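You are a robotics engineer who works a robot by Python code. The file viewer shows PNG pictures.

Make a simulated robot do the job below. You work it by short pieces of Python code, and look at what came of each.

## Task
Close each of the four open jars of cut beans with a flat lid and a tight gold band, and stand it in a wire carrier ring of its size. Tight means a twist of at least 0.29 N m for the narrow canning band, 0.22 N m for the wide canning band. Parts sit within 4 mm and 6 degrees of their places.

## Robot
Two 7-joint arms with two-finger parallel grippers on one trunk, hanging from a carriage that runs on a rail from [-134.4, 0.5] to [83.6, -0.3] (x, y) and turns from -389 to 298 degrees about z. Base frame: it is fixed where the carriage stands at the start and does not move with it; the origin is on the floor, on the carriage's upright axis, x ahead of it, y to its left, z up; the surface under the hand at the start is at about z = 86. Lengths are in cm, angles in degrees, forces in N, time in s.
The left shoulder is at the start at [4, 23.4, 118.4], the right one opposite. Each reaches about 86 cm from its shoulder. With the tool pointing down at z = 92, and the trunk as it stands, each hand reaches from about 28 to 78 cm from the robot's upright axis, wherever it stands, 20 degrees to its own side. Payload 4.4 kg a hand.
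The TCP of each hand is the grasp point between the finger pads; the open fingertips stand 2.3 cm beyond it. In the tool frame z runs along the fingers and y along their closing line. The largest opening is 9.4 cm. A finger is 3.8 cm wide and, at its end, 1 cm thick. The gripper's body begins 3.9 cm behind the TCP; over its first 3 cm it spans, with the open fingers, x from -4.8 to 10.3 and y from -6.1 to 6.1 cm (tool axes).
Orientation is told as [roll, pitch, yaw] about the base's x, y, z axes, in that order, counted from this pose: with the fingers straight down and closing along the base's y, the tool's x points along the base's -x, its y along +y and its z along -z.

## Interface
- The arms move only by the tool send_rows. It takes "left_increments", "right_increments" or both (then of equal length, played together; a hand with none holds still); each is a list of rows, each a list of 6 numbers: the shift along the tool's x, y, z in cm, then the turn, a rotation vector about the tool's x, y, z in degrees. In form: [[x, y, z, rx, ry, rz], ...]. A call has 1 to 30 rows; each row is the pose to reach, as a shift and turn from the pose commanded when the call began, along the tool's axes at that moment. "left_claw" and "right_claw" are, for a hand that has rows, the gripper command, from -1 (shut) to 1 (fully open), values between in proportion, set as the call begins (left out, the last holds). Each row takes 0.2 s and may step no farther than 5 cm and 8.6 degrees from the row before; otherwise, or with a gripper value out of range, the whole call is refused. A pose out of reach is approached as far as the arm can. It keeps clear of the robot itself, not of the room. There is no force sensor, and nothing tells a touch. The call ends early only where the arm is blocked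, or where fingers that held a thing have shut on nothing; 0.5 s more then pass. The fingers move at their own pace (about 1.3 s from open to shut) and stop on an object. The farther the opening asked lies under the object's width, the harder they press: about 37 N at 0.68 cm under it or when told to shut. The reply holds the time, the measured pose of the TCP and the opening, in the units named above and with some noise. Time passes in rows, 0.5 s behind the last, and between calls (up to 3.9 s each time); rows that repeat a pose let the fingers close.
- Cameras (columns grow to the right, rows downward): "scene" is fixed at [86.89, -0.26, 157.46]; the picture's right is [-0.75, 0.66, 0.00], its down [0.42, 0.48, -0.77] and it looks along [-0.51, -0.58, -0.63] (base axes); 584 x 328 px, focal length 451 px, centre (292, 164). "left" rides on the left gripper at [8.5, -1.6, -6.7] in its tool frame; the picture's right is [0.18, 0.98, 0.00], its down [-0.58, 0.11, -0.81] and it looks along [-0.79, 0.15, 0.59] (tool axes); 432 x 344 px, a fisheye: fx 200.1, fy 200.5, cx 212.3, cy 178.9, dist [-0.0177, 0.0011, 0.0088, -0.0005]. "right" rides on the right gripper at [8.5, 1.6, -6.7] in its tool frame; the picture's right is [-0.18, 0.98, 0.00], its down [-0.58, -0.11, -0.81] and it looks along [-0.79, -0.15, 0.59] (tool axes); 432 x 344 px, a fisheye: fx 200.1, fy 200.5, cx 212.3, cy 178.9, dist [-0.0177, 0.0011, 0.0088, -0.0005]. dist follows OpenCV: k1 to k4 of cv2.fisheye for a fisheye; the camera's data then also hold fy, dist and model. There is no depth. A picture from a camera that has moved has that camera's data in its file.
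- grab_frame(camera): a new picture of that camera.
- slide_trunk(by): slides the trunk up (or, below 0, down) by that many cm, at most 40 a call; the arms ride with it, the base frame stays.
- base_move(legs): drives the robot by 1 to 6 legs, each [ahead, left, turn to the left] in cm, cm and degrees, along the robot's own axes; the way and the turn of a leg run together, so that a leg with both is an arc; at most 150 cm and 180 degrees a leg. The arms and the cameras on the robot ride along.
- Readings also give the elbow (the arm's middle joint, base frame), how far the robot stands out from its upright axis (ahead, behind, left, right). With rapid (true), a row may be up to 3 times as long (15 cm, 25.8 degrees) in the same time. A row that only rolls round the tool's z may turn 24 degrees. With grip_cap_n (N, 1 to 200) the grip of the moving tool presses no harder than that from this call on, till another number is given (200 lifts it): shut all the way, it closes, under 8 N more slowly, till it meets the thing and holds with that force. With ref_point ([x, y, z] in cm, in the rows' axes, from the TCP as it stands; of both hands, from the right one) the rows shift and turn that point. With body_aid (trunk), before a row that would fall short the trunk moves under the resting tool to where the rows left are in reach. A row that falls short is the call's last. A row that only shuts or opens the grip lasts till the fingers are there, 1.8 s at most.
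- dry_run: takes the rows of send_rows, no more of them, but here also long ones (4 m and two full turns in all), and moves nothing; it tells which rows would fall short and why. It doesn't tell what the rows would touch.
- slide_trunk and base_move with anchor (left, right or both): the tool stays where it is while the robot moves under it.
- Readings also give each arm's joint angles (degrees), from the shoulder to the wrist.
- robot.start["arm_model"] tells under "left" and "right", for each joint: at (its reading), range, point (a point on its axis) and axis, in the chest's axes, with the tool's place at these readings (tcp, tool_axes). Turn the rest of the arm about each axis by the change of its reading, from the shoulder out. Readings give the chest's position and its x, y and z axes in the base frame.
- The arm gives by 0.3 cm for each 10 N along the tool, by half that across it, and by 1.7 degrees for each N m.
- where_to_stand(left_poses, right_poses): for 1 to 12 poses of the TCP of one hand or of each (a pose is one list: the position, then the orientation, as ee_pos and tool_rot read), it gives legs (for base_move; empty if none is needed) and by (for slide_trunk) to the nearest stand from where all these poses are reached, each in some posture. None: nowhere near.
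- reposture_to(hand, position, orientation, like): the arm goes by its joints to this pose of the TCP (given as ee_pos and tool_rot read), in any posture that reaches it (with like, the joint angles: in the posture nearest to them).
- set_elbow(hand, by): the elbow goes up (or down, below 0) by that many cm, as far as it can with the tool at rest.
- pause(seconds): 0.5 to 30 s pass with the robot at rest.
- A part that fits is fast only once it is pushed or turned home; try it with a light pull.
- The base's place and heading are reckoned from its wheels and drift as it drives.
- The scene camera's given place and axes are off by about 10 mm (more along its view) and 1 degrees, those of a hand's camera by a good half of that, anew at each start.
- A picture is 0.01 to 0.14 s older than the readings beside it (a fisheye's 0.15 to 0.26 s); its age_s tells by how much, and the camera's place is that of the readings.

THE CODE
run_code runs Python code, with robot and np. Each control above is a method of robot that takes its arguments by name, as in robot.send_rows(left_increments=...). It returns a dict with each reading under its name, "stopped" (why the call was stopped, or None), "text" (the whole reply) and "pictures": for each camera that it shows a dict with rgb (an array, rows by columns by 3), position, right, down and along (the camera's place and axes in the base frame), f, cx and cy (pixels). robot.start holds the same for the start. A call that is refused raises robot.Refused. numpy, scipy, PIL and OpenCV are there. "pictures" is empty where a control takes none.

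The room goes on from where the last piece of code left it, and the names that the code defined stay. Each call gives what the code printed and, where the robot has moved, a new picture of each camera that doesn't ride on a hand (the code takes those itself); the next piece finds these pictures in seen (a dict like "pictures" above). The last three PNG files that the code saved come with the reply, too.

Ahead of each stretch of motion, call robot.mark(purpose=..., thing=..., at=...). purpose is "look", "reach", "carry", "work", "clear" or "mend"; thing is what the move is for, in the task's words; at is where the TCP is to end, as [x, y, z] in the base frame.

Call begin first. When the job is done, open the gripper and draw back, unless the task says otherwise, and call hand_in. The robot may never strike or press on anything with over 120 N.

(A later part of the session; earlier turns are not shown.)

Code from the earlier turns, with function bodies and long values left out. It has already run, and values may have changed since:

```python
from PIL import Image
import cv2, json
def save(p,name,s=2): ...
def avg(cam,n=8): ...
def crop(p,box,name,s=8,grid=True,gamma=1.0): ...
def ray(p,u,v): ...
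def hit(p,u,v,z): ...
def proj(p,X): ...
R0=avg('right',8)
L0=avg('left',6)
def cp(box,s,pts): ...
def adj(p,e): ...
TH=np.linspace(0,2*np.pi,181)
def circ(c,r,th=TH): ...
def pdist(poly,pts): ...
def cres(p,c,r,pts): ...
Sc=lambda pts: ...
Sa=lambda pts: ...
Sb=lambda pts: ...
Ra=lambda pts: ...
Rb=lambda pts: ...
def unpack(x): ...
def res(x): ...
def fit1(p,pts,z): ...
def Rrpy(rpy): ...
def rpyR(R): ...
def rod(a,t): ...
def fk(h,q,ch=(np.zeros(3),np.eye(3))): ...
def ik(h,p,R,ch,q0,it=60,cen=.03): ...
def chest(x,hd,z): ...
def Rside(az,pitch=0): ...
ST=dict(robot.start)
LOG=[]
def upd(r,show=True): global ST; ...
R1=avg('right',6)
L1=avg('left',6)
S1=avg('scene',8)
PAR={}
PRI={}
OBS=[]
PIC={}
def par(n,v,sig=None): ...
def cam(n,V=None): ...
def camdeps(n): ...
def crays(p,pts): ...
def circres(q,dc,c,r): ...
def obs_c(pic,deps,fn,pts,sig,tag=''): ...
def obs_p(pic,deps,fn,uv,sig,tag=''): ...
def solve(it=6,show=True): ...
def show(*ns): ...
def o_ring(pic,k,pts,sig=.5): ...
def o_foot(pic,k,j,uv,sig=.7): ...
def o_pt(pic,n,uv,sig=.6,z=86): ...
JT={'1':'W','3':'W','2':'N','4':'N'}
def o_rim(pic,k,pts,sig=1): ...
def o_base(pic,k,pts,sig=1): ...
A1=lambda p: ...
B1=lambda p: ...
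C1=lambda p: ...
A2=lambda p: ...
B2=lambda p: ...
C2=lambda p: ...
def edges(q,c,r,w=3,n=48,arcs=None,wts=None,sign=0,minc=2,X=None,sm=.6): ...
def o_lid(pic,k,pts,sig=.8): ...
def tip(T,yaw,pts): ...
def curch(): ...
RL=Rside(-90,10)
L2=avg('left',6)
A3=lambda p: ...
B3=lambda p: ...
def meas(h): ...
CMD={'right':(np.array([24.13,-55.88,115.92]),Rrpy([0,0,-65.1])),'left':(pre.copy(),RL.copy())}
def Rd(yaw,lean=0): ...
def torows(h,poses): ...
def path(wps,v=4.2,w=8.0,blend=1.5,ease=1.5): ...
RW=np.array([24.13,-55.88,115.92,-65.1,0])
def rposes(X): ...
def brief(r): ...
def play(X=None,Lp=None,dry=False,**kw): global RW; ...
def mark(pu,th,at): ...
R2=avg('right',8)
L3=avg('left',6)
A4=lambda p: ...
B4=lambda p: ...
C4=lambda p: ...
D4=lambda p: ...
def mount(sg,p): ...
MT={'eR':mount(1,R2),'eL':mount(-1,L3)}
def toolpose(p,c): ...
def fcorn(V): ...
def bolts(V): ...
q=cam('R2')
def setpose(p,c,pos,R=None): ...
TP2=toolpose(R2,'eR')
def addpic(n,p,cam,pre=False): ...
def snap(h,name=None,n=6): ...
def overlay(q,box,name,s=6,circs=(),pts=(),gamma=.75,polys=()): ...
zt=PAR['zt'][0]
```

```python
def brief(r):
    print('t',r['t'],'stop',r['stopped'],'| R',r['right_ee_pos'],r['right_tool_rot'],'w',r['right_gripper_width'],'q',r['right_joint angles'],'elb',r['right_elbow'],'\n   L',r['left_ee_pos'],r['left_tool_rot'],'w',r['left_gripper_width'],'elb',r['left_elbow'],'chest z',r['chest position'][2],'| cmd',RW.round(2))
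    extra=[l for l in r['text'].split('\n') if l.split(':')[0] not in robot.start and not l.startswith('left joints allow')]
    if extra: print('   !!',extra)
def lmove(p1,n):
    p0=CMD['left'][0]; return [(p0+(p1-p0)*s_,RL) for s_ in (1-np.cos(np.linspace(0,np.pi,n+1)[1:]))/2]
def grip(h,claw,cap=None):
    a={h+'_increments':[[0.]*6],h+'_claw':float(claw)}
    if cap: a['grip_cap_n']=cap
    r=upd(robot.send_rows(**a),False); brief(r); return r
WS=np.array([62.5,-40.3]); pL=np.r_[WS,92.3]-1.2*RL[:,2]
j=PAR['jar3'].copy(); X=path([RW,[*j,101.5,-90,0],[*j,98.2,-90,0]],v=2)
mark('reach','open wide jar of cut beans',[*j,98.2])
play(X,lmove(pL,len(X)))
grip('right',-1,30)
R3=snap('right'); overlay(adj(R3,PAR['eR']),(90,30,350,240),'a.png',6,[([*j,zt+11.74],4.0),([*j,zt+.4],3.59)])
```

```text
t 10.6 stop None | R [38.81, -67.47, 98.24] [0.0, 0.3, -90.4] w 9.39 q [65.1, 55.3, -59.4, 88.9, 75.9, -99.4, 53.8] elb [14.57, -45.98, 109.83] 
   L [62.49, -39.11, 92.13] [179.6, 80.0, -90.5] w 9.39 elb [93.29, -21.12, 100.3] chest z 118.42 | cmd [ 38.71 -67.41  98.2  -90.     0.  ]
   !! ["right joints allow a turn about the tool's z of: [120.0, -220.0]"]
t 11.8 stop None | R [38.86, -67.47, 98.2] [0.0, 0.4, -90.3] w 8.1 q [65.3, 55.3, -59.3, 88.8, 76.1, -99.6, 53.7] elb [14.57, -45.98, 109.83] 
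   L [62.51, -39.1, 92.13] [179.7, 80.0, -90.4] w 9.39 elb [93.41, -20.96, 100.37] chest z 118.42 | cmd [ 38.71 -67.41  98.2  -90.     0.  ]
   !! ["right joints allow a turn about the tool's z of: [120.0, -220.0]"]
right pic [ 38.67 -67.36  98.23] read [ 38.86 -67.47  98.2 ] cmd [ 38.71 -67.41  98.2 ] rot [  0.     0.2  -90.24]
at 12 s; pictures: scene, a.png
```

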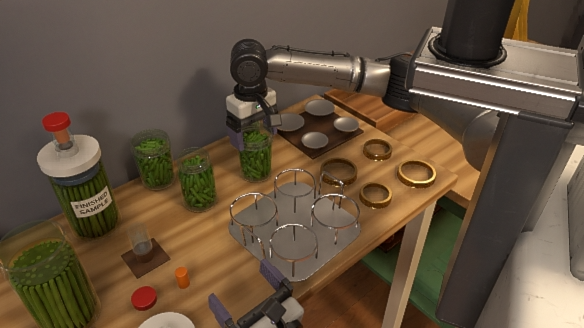

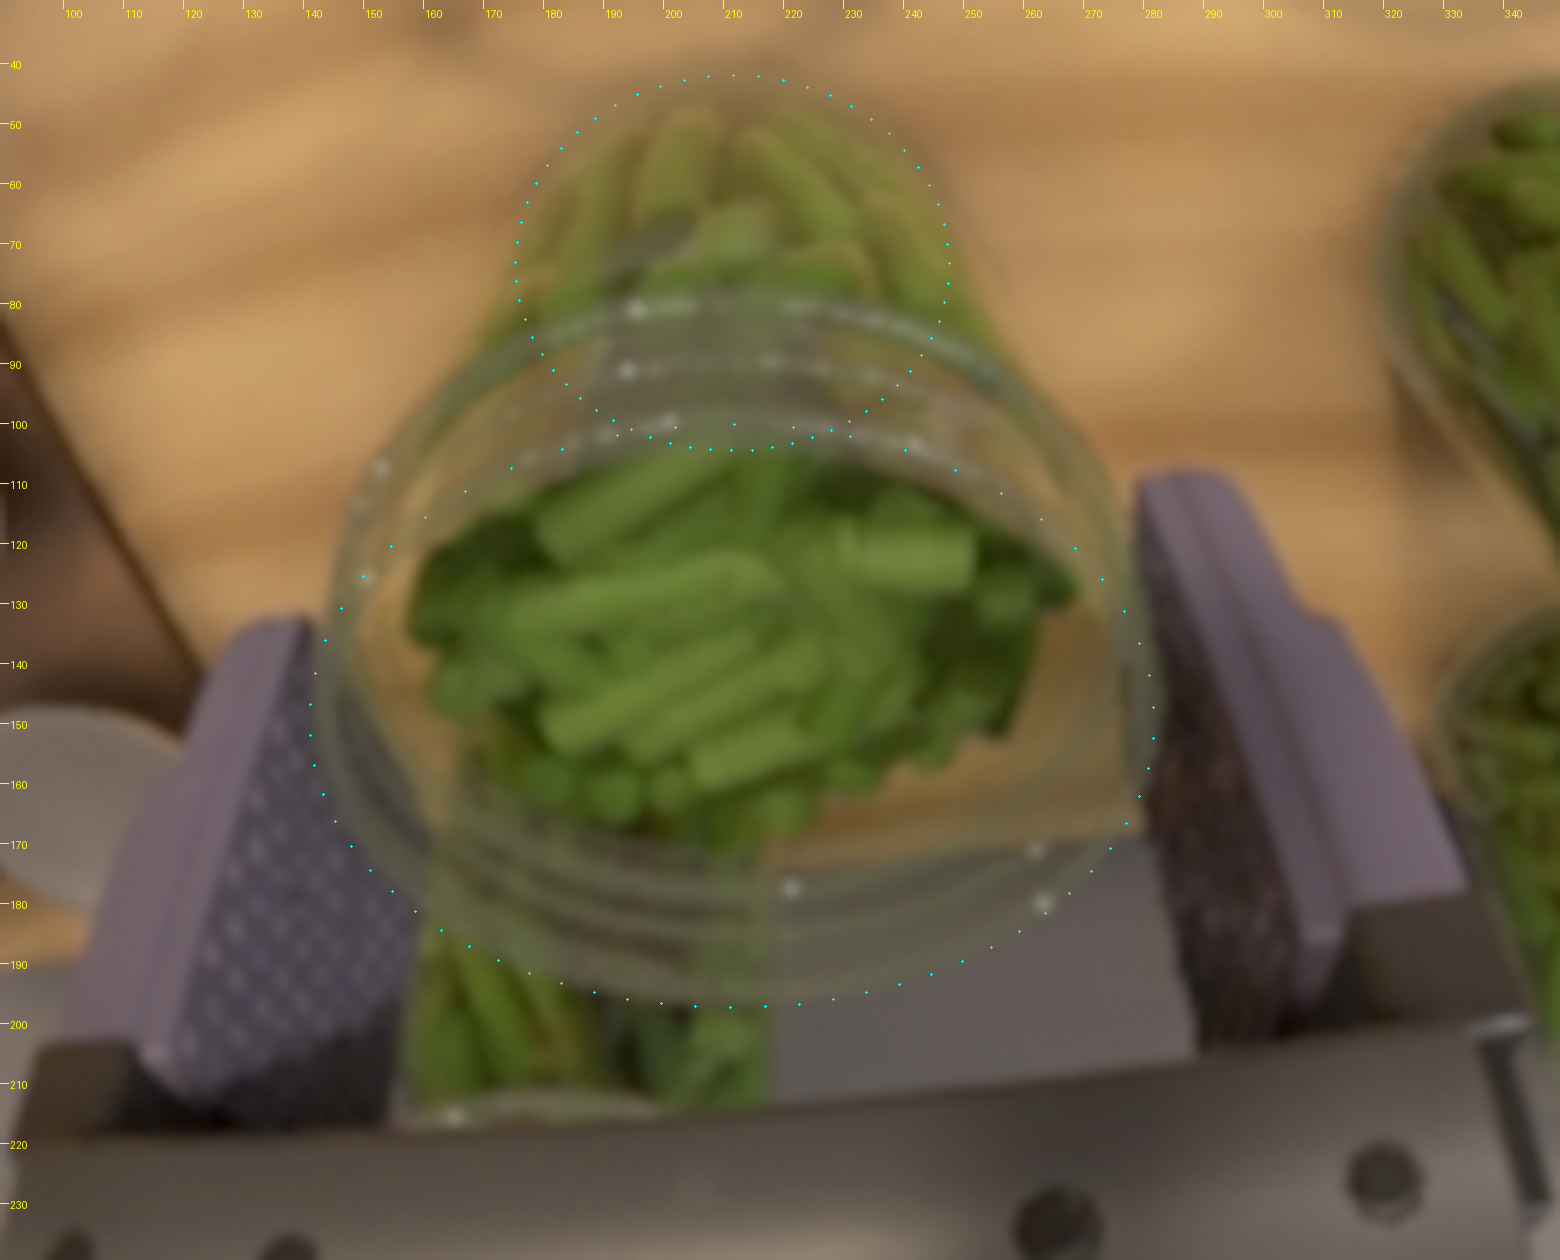

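```python
X=path([RW,[*j,108.5,-82,0],[*WS,108.5,0,0],[*WS,98.2,0,0]],v=3.5,blend=2); print(len(X)); print(X.round(1))
play(X,dry=True)
X2=path([RW,[*j,108.5,-82,0],[*WS,108.5,0,0],[*WS,98.8,170,0],[*WS,98.6,-140,0]],v=20,w=24,blend=0); print(len(X2)); play(X2,dry=True)
```

```text
17
[[ 38.7 -67.4  99.4 -89.1   0. ]
 [ 38.7 -67.4 102.8 -86.4   0. ]
 [ 38.8 -67.3 106.3 -83.4   0. ]
 [ 40.3 -65.6 108.4 -76.5   0. ]
 [ 42.6 -63.  108.5 -68.6   0. ]
 [ 44.9 -60.4 108.5 -60.8   0. ]
 [ 47.2 -57.8 108.5 -52.9   0. ]
 [ 49.4 -55.2 108.5 -45.    0. ]
 [ 51.7 -52.6 108.5 -37.2   0. ]
 [ 54.  -50.  108.5 -29.3   0. ]
 [ 56.3 -47.4 108.5 -21.4   0. ]
 [ 58.6 -44.8 108.5 -13.5   0. ]
 [ 60.9 -42.2 108.4  -5.7   0. ]
 [ 62.4 -40.4 106.3  -0.4   0. ]
 [ 62.5 -40.3 102.8  -0.    0. ]
 [ 62.5 -40.3  99.4   0.    0. ]
 [ 62.5 -40.3  98.2   0.    0. ]]
every row is in reach
26
right hand would fall short: row 9, 10, 11, 12, 13, 14, 15, 16 (row 9: joint 3, 7 at its end (1 is at the shoulder); short by 0.6 cm and 86.0 degrees; another posture of the arm reaches the last pose; with body_aid the robot looks for a place from which the rows are in reach)
at 12 s; pictures: scene
```

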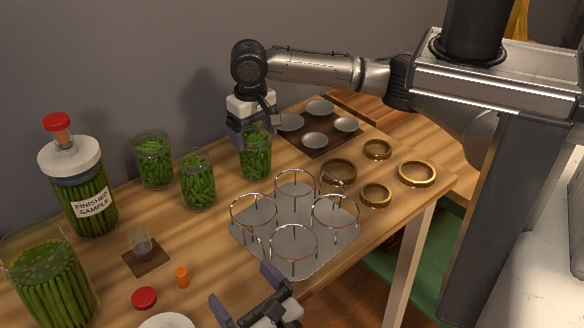

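```python
def soft(X,fr=(.45,.8,1)):
    """slow the last step down"""
    return np.r_[X[:-1],[X[-2]+(X[-1]-X[-2])*f for f in fr]]
X=soft(path([RW,[*j,108.5,-82,0],[*WS,108.5,0,0],[*WS,98.22,0,0]],v=3.5,blend=2,ease=2.5),(.7,1))
mark('carry','open wide jar of cut beans',[*WS,98.2])
play(X)
R4=snap('right'); L4=snap('left')
overlay(adj(R4,PAR['eR']),(60,0,380,240),'a.png',5,[([*WS,zt+11.74],4.0),([*WS,zt+.4],3.59)])
overlay(adj(L4,PAR['eL']),(40,0,400,260),'b.png',4,[([*WS,zt+11.74],4.0),([*WS,zt+.4],3.59)])
```

```text
t 13.4 stop stopped in row 5 (right hand): the held thing left the tool; the commanded pose is now the measured one | R [40.72, -65.16, 108.38] [0.0, 0.2, -75.3] w 5.69 q [80.3, 56.1, -66.2, 93.8, 85.5, -106.0, 45.9] elb [15.16, -46.94, 115.46] 
   L [62.46, -39.13, 92.14] [179.6, 80.0, -90.5] w 9.39 elb [93.41, -20.96, 100.37] chest z 118.37 | cmd [ 62.5  -40.3   98.22   0.     0.  ]
   !! ["right joints allow a turn about the tool's z of: [120.0, -210.0]", 'stopped in row 5 (right hand): the held thing left the tool; the commanded pose is now the measured one']
Traceback (most recent call last):
  File "code23", line 7, in <module>
    play(X)
    ~~~~^^^
  File "code15", line 55, in play
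    if r['stopped']: raise RuntimeError('stopped')
                     ^^^^^^^^^^^^^^^^^^^^^^^^^^^^^
RuntimeError: stopped
at 14 s; pictures: scene
```

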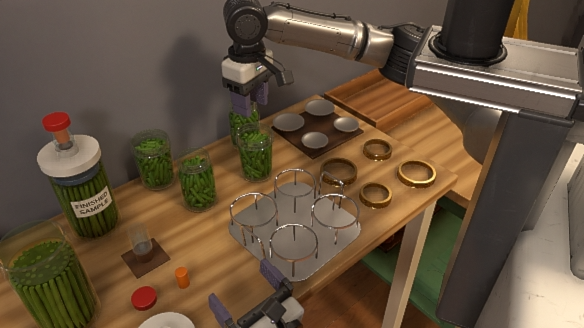

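```python
def resync(h='right'):
    global RW
    p,R=meas(h); CMD[h]=(p,R)
    if h=='right':
        y=ST['right_tool_rot'][2]; RW=np.r_[p,y,0]
resync()
R4=snap('right'); L4=snap('left'); S2=avg('scene',8)
overlay(adj(R4,PAR['eR']),(60,0,380,240),'a.png',5,[([*j,zt+11.74],4.0),([*j,zt+.4],3.59)])
overlay(adj(L4,PAR['eL']),(260,0,400,150),'b.png',7,[([*j,zt+11.74],4.0),([*j,zt+.4],3.59)])
a=crop(S1,(215,85,295,195),'t.png',8,gamma=.7); b=crop(S2,(215,85,295,195),'t.png',8,gamma=.7)
import os; os.remove('t.png')
Image.fromarray(np.hstack([np.array(a),np.array(b)])).save('c.png')
print(ST['text'])
```

```text
right pic [ 40.54 -65.09 108.23] read [ 40.72 -65.16 108.38] cmd [ 40.72 -65.16 108.38] rot [  0.03   0.01 -75.15]
left pic [ 62.46 -39.14  92.06] read [ 62.46 -39.13  92.14] cmd [ 62.5  -39.12  92.09] rot [179.76  80.09 -90.26]
t: 13.4
left_ee_pos: [62.46, -39.13, 92.14]
left_tool_rot: [179.6, 80.0, -90.5]
left_gripper_width: 9.39
left_joint angles: [62.9, 12.8, -118.6, 115.3, -49.7, -93.2, -74.2]
left_elbow: [93.41, -20.96, 100.37]
right_ee_pos: [40.72, -65.16, 108.38]
right_tool_rot: [0.0, 0.2, -75.3]
right_gripper_width: 5.69
right_joint angles: [80.3, 56.1, -66.2, 93.8, 85.5, -106.0, 45.9]
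right_elbow: [15.16, -46.94, 115.46]
right joints allow a turn about the tool's z of: [120.0, -210.0]
trunk travel left (down, up): [-40.1, 36.9]
robot x, y, heading: [51.6, -0.41, -65.1]
stands out: [59.8, 9.4, 36.4, 60.8]
chest position: [51.56, -0.18, 118.37]
chest axes: [[0.4188, -0.9081, 0.0001], [0.9081, 0.4188, -0.0002], [0.0001, 0.0002, 1.0]]
stopped in row 5 (right hand): the held thing left the tool; the commanded pose is now the measured one
at 15 s; pictures: a.png, b.png, c.png
```

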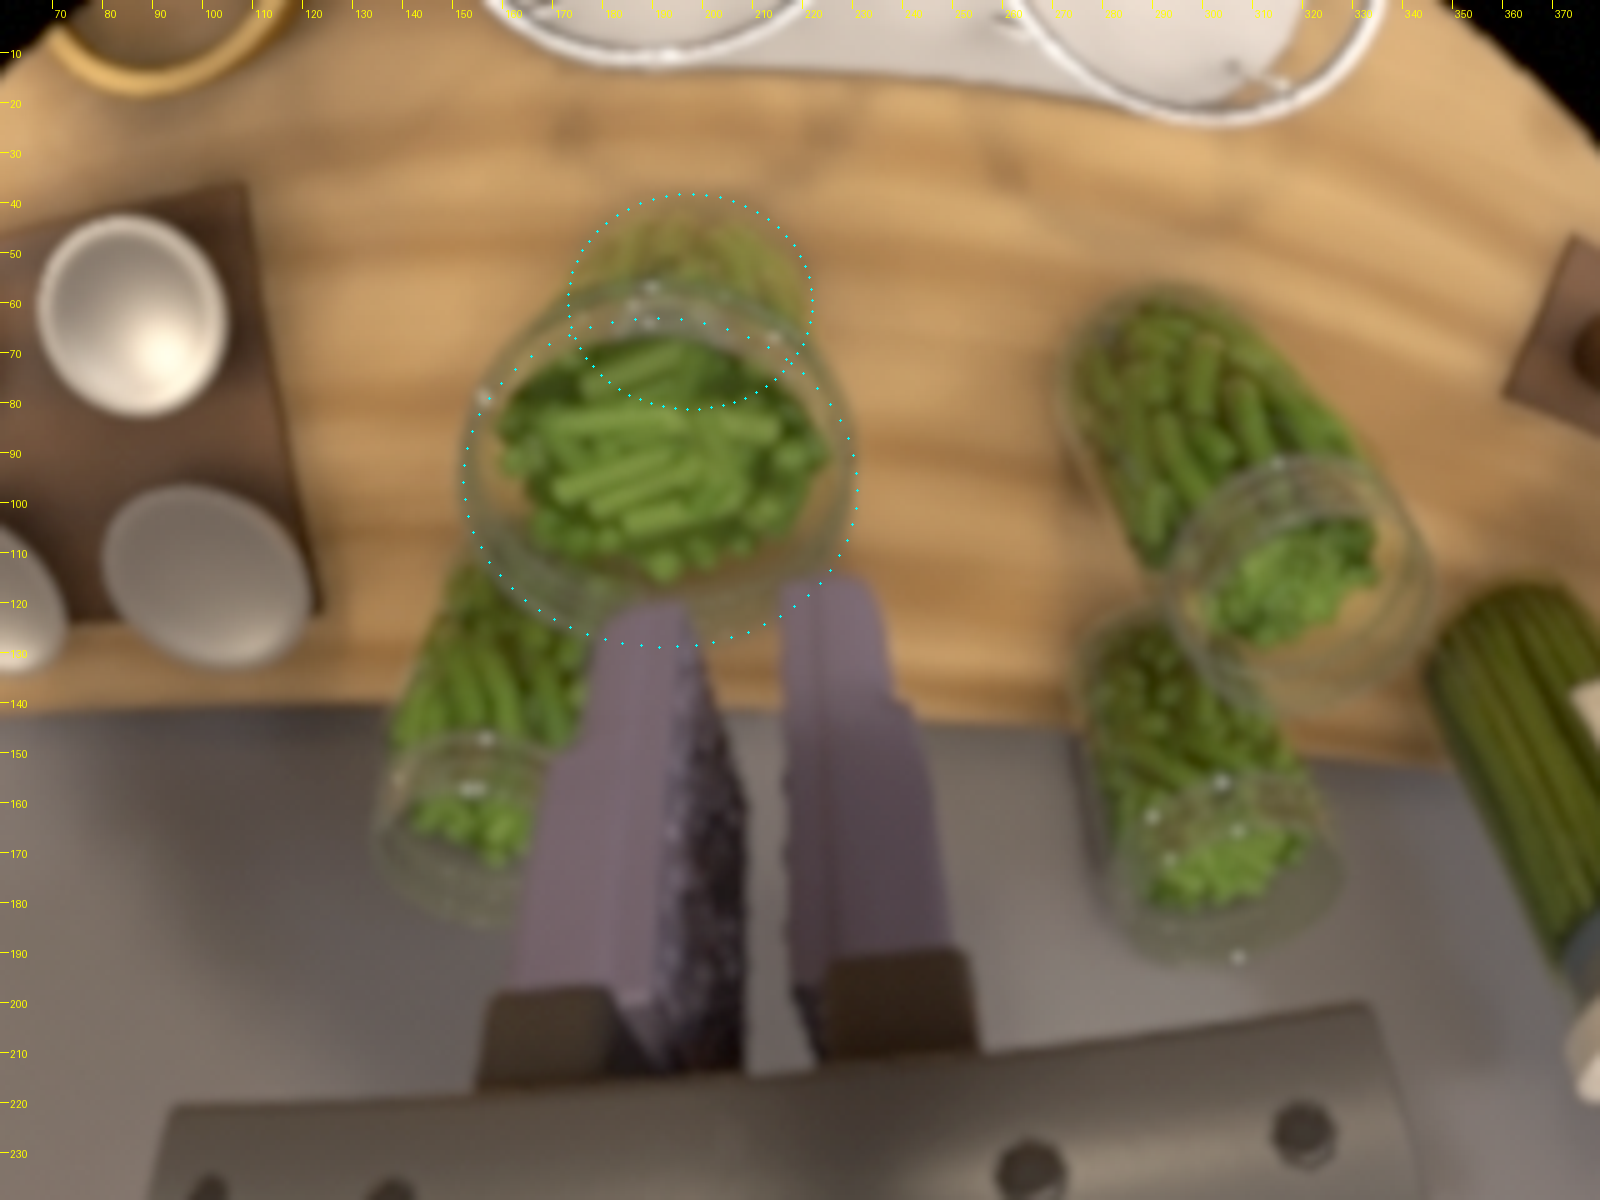

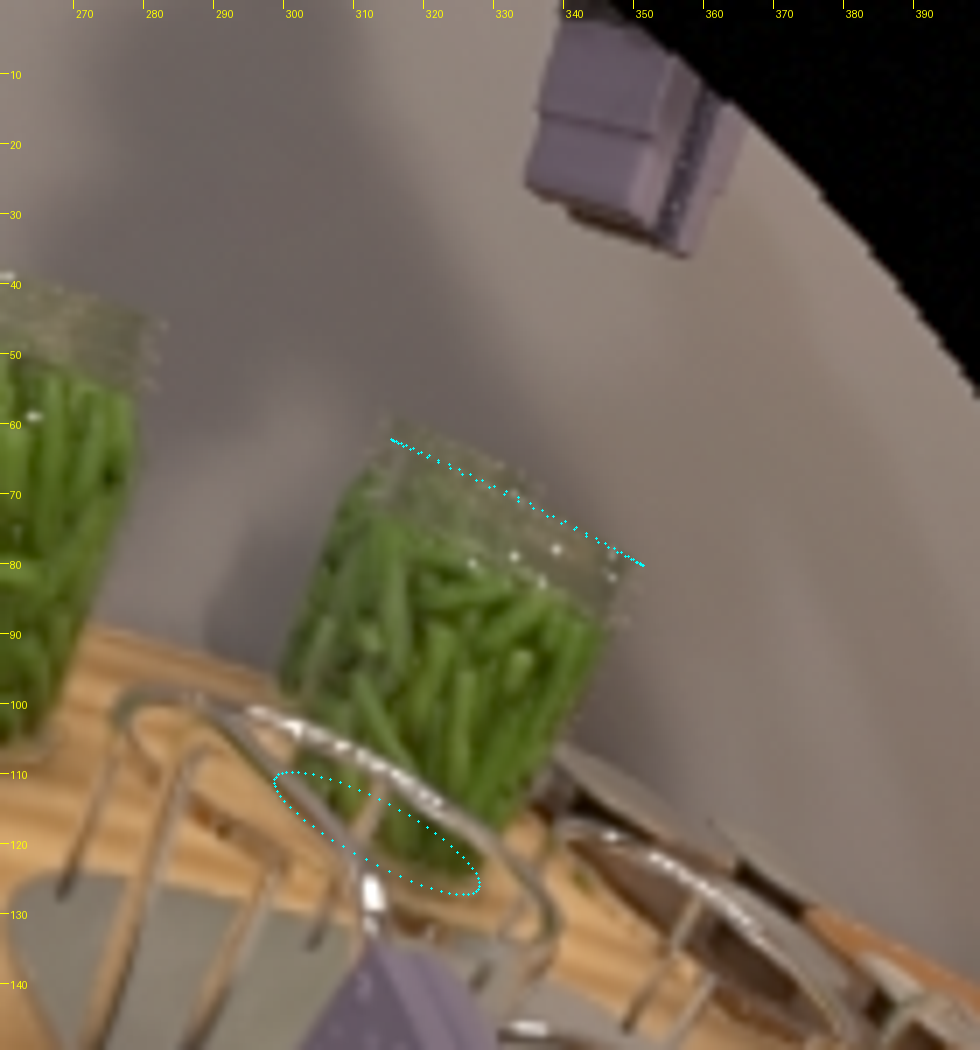

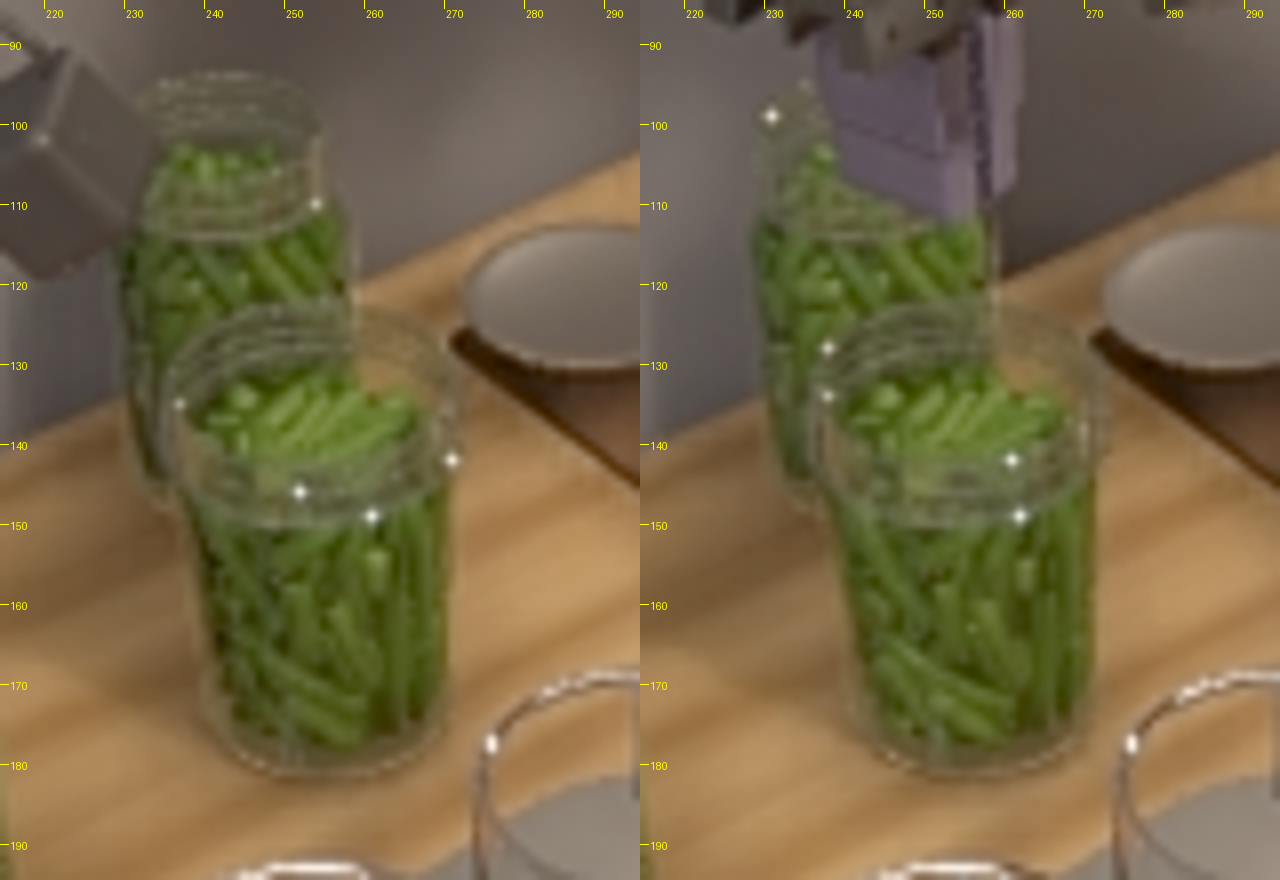

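```python
CMD['right']=(np.array([40.63,-65.13,108.32]),Rrpy([0.02,0.05,-75.2])); RW=np.array([40.63,-65.13,108.32,-75.2,0])
j=np.array([38.66,-67.42]); pLb=pL+[0,2.5,0]
mark('mend','open wide jar of cut beans',[*j,95.8])
X=path([RW,[*j,103,-70,0]],v=1.1); print(len(X))
play(X,lmove(pLb,len(X)),right_claw=1.0,grip_cap_n=200)
```

```text
7
t 16.6 stop None | R [38.68, -67.53, 102.81] [0.1, 0.1, -70.4] w 9.33 q [75.3, 57.2, -67.4, 89.5, 82.1, -100.2, 35.1] elb [14.11, -46.5, 113.86] 
   L [62.54, -36.56, 92.13] [179.7, 80.0, -90.4] w 9.39 elb [93.82, -20.27, 99.41] chest z 118.36 | cmd [ 38.66 -67.42 103.   -70.     0.  ]
   !! ["right joints allow a turn about the tool's z of: [140.0, -200.0]"]
at 17 s; pictures: scene
```

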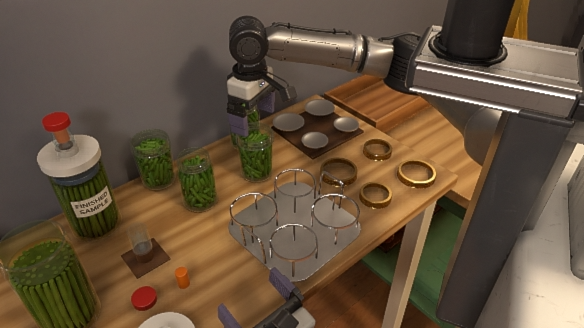

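```python
R5=snap('right')
X=path([RW,[*j,95.9,-70,0]],v=2.5)
play(X)
grip('right',-1)
R6=snap('right'); L5=snap('left')
overlay(adj(R6,PAR['eR']),(90,30,350,240),'a.png',5,[([*j,zt+11.74],4.0),([*j,zt+.4],3.59)])
overlay(adj(L5,PAR['eL']),(260,0,400,150),'b.png',7,[([*j,zt+11.74],4.0),([*j,zt+.4],3.59)])
```

```text
right pic [ 38.68 -67.23 102.89] read [ 38.68 -67.53 102.81] cmd [ 38.66 -67.42 103.  ] rot [  0.09   0.15 -70.17]
t 18.1 stop None | R [38.92, -67.47, 95.91] [0.1, 0.0, -70.4] w 9.33 q [68.6, 56.6, -68.7, 88.4, 78.5, -92.9, 34.4] elb [14.19, -45.9, 111.2] 
   L [62.53, -36.59, 92.14] [179.6, 80.0, -90.5] w 9.39 elb [93.82, -20.27, 99.41] chest z 118.37 | cmd [ 38.66 -67.42  95.9  -70.     0.  ]
   !! ["right joints allow a turn about the tool's z of: [140.0, -200.0]"]
t 19.4 stop None | R [38.87, -67.49, 95.9] [0.1, 0.0, -69.9] w 8.26 q [68.6, 56.7, -68.6, 88.5, 78.5, -92.8, 34.1] elb [14.19, -45.9, 111.2] 
   L [62.5, -36.61, 92.15] [179.6, 80.0, -90.5] w 9.39 elb [93.82, -20.27, 99.41] chest z 118.36 | cmd [ 38.66 -67.42  95.9  -70.     0.  ]
   !! ["right joints allow a turn about the tool's z of: [140.0, -200.0]"]
right pic [ 38.54 -67.46  95.74] read [ 38.87 -67.49  95.9 ] cmd [ 38.66 -67.42  95.9 ] rot [  0.03   0.02 -70.  ]
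left pic [ 62.34 -36.69  92.13] read [ 62.5  -36.61  92.15] cmd [ 62.5  -36.62  92.09] rot [179.82  80.01 -90.13]
at 19 s; pictures: scene, a.png, b.png
```

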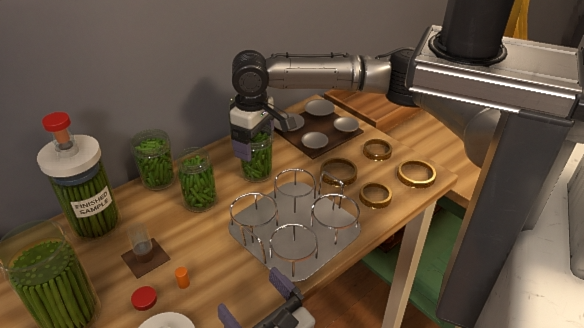

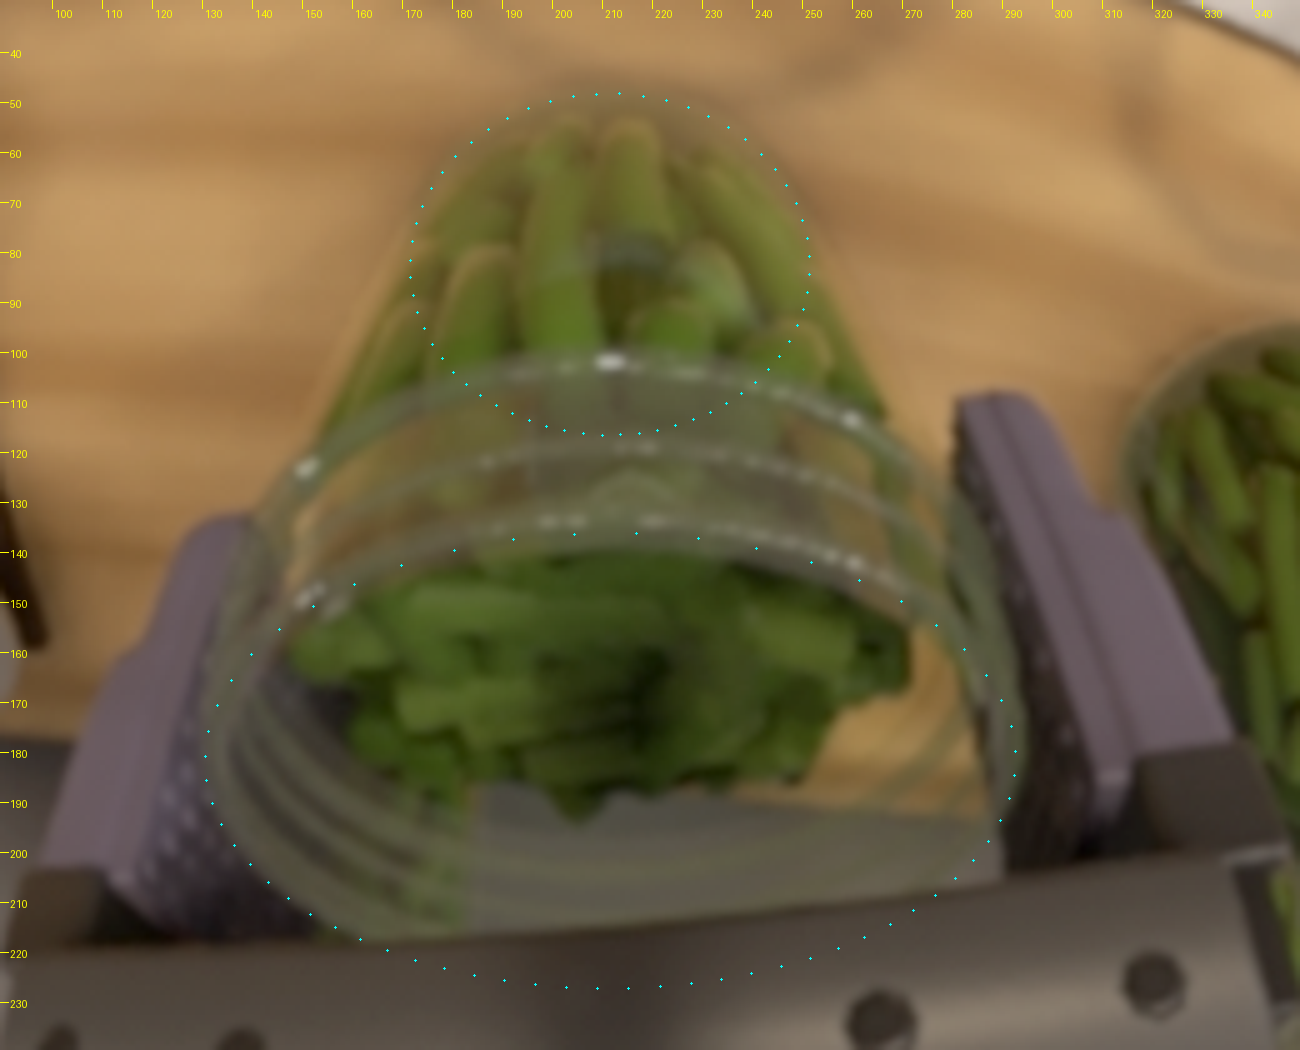

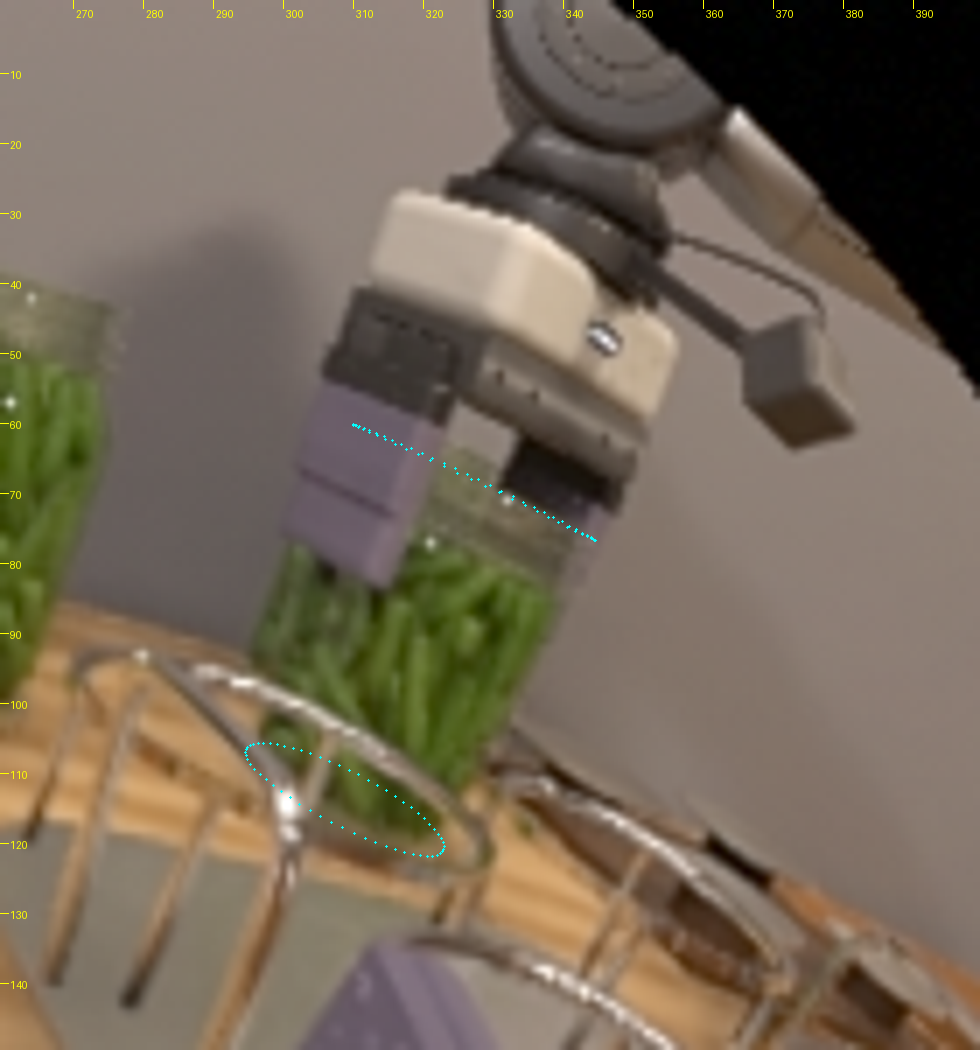

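```python
mark('carry','open wide jar of cut beans',[*WS,95.9])
play(path([RW,[*j,97.6,-70,0]],v=1))
R7=snap('right')
def shift(a,b,box):
    x0,y0,x1,y1=box; g=lambda p:np.float32(p['f64'][y0:y1,x0:x1,1])
    W=np.eye(2,3,dtype=np.float32); cc,W=cv2.findTransformECC(g(a),g(b),W,cv2.MOTION_TRANSLATION); return W[:,2].round(2),round(cc,3)
print(shift(R6,R7,(165,140,265,185)),shift(R6,R7,(185,65,240,100)))
crop(R7,(90,30,350,240),'a.png',4)
```

```text
t 21.3 stop None | R [38.85, -67.32, 97.64] [0.2, 0.1, -69.9] w 8.26 q [71.4, 57.1, -70.0, 88.8, 80.1, -93.9, 34.4] elb [13.91, -46.07, 111.95] 
   L [62.55, -36.53, 92.13] [179.7, 80.1, -90.4] w 9.39 elb [93.82, -20.27, 99.41] chest z 118.39 | cmd [ 38.66 -67.42  97.6  -70.     0.  ]
   !! ["right joints allow a turn about the tool's z of: [140.0, -200.0]"]
right pic [ 38.76 -67.43  97.52] read [ 38.85 -67.32  97.64] cmd [ 38.66 -67.42  97.6 ] rot [  0.12   0.05 -70.  ]
(array([ 0.14, -0.05], dtype=float32), 0.98) (array([ 0.04, -0.21], dtype=float32), 0.963)
at 21 s; pictures: scene, a.png
```

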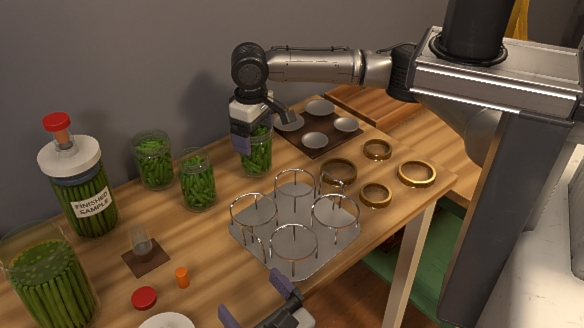

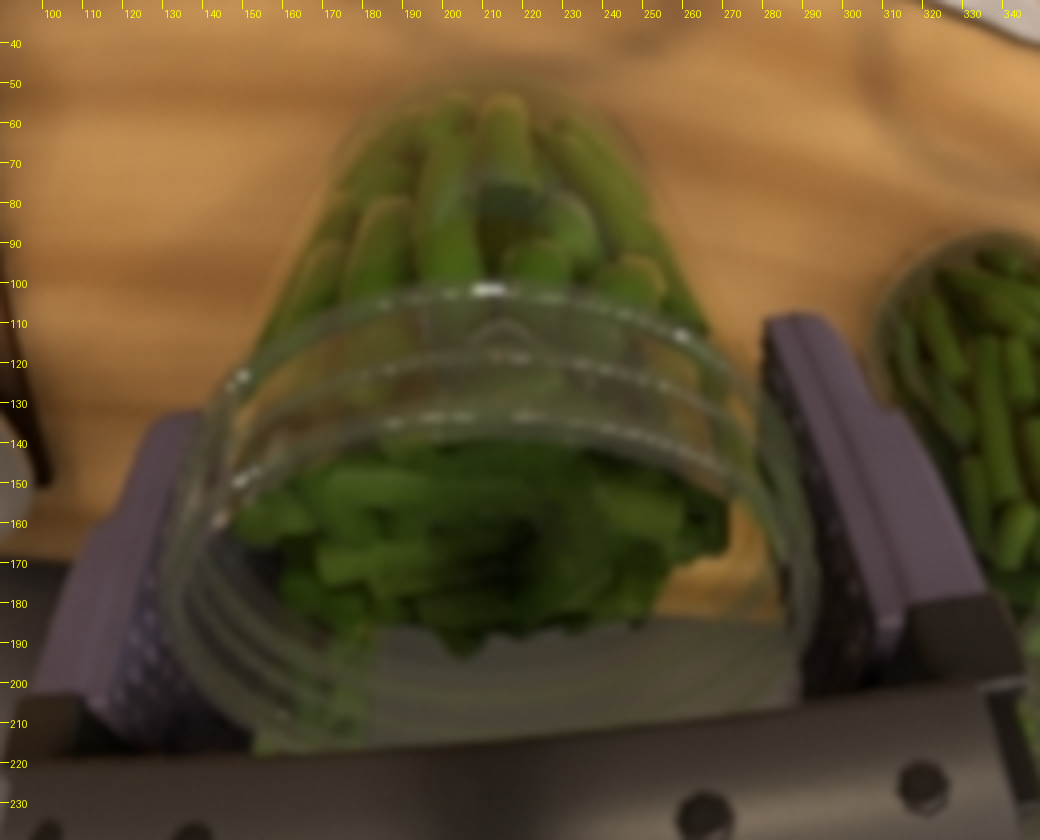

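```python
X=soft(path([RW,[*j,106,-66,0],[*WS,106,0,0],[*WS,95.9,0,0]],v=3,blend=2,ease=2.5),(.7,1))
play(X,dry=True)
play(X)
R8=snap('right'); L6=snap('left'); print(shift(R6,R8,(165,140,265,185)),shift(R6,R8,(185,65,240,100)))
overlay(adj(R8,PAR['eR']),(60,0,380,240),'a.png',4,[([*WS,zt+11.74],4.0),([*WS,zt+.4],3.59)])
overlay(adj(L6,PAR['eL']),(40,0,400,260),'b.png',4,[([*WS,zt+11.74],4.0),([*WS,zt+.4],3.59)])
```

```text
every row is in reach
t 25.8 stop None | R [62.72, -40.25, 95.93] [-0.2, 0.1, 0.0] w 8.26 q [76.1, 29.5, -85.4, 119.2, 78.2, -94.0, 23.7] elb [31.55, -50.35, 110.65] 
   L [62.53, -36.54, 92.12] [179.6, 80.1, -90.4] w 9.39 elb [93.51, -20.49, 99.7] chest z 118.6 | cmd [ 62.5 -40.3  95.9   0.    0. ]
   !! ["right joints allow a turn about the tool's z of: [150.0, -190.0]"]
right pic [ 62.45 -40.26  95.99] read [ 62.72 -40.25  95.93] cmd [ 62.5 -40.3  95.9] rot [-0.12  0.1  -0.07]
left pic [ 62.47 -36.48  92.11] read [ 62.53 -36.54  92.12] cmd [ 62.5  -36.62  92.09] rot [179.77  80.06 -90.23]
(array([1.67, 2.16], dtype=float32), 0.374) (array([ 1.07, -2.49], dtype=float32), 0.454)
at 26 s; pictures: scene, a.png, b.png
```

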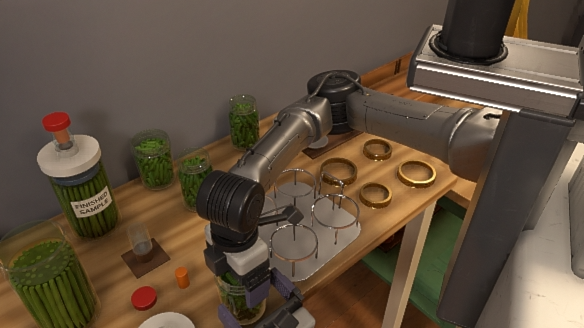

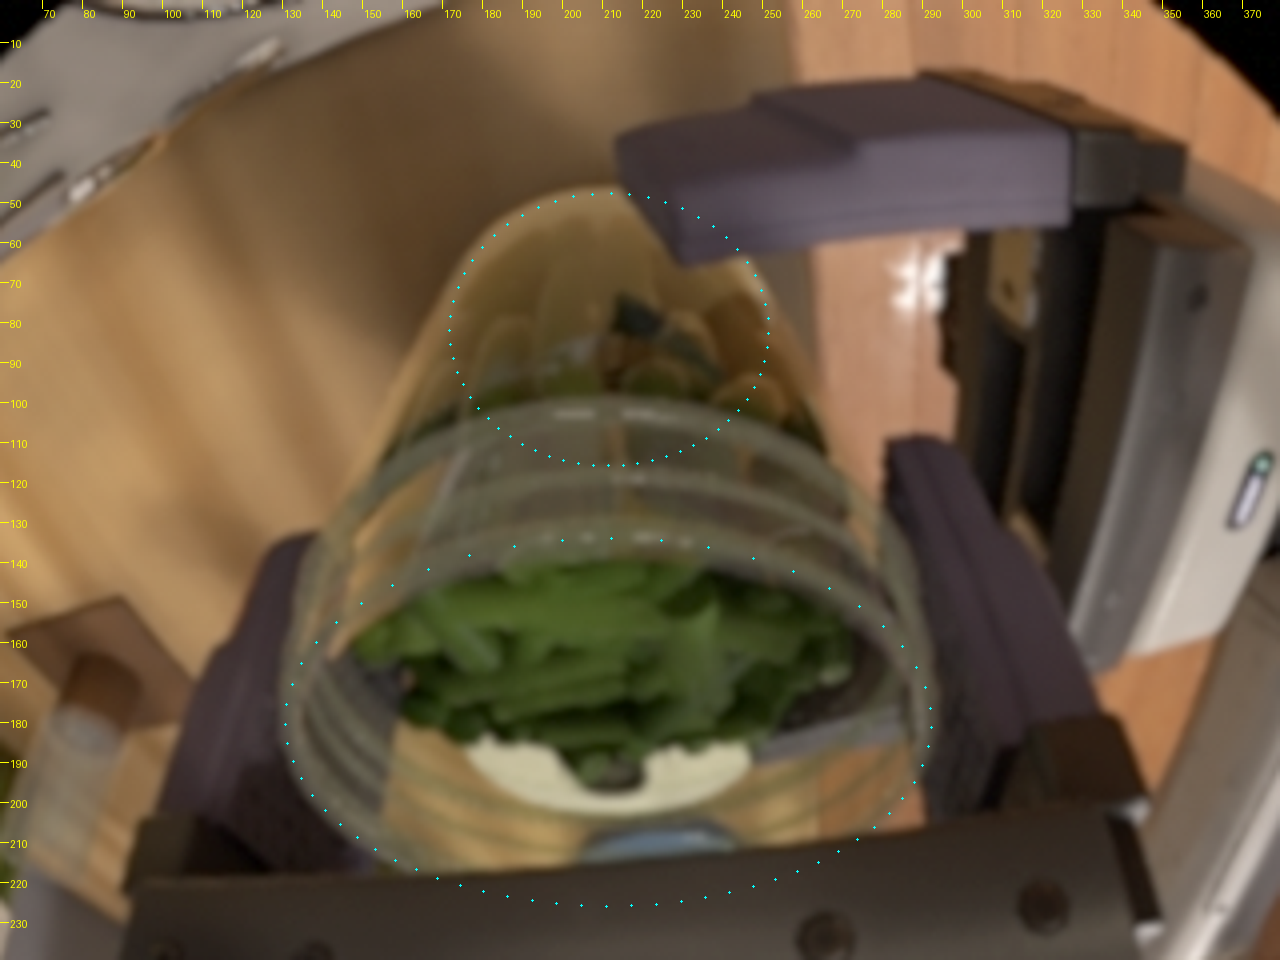

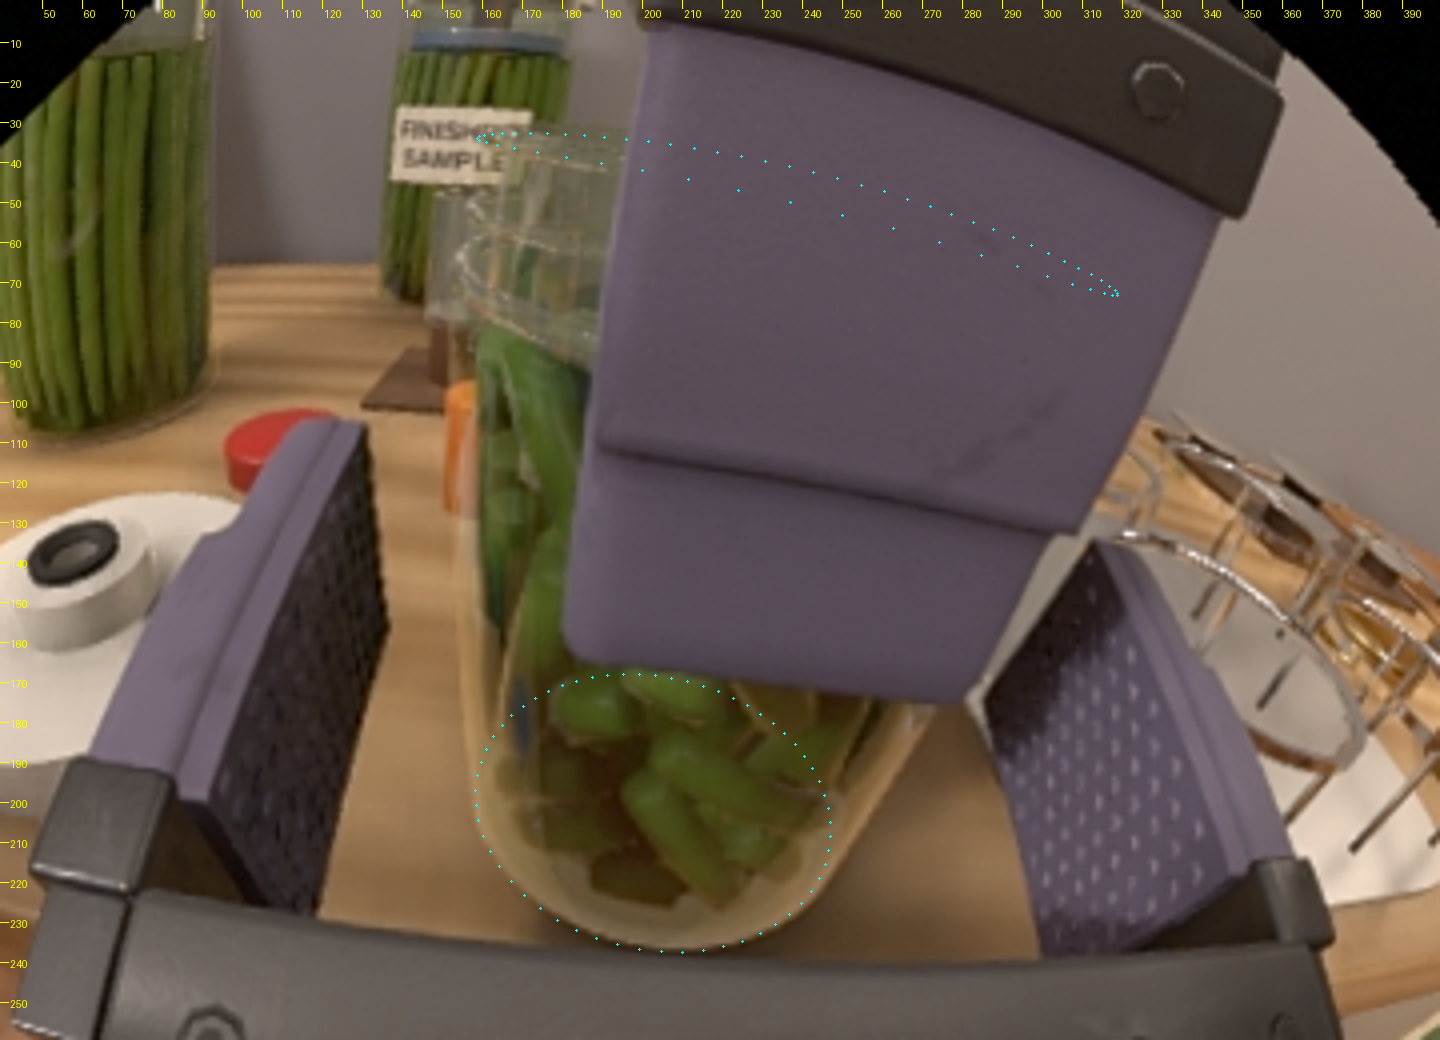

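```python
mark('clear','open wide jar of cut beans',[*WS,103])
grip('right',1)
X=path([RW,[*WS,103.5,0,0]],v=2); n=len(X); print(n)
Lp=[(pLb,RL)]*2+lmove(pL,n-2)
play(X,Lp,dry=True)
play(X,Lp)
mark('reach','wide jar, to hold it',pL)
grip('left',-1)
R9=snap('right','R9'); L7=snap('left','L7')
overlay(cam('R9'),(40,0,380,220),'a.png',4,[([*WS,zt+11.74],4.0),([*WS,zt+.4],3.59)])
overlay(cam('L7'),(90,0,390,260),'b.png',5,[([*WS,zt+11.74],4.0),([*WS,zt+.4],3.59)])
X2=path([RW,[*WS,103,180,0],[*WS,98.6,180,0],[*WS,98.6,-140,0]],v=5,w=22,blend=0,ease=.5); print(len(X2)); play(X2,dry=True)
```

```text
t 27.0 stop None | R [62.73, -40.29, 95.95] [0.1, 0.0, -0.1] w 9.4 q [76.1, 29.6, -85.3, 119.2, 78.3, -94.0, 23.6] elb [31.48, -50.65, 110.57] 
   L [62.53, -36.58, 92.12] [179.6, 80.0, -90.5] w 9.39 elb [93.51, -20.49, 99.7] chest z 118.6 | cmd [ 62.5 -40.3  95.9   0.    0. ]
   !! ["right joints allow a turn about the tool's z of: [150.0, -190.0]"]
6
every row is in reach
t 28.6 stop None | R [62.61, -40.15, 103.43] [0.1, 0.0, -0.1] w 9.4 q [82.4, 29.1, -79.4, 120.2, 87.7, -99.3, 25.2] elb [31.93, -50.83, 114.85] 
   L [62.6, -39.02, 91.9] [179.7, 80.0, -90.4] w 9.39 elb [93.34, -20.85, 100.01] chest z 118.59 | cmd [ 62.5 -40.3 103.5   0.    0. ]
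   !! ["right joints allow a turn about the tool's z of: [140.0, -190.0]"]
t 29.9 stop None | R [62.62, -40.15, 103.41] [0.1, 0.0, -0.1] w 9.4 q [82.4, 29.1, -79.5, 120.1, 87.7, -99.3, 25.2] elb [31.93, -50.83, 114.85] 
   L [62.51, -39.01, 92.03] [180.0, 80.1, -90.2] w 8.15 elb [93.34, -20.85, 100.01] chest z 118.6 | cmd [ 62.5 -40.3 103.5   0.    0. ]
right pic [ 62.54 -40.29 103.55] read [ 62.62 -40.15 103.41] cmd [ 62.5 -40.3 103.5] rot [-0.03  0.09 -0.13]
left pic [ 62.53 -39.03  91.99] read [ 62.51 -39.01  92.03] cmd [ 62.5  -39.12  92.09] rot [-179.67   79.97  -89.58]
24
every row is in reach
at 30 s; pictures: scene, a.png, b.png
```

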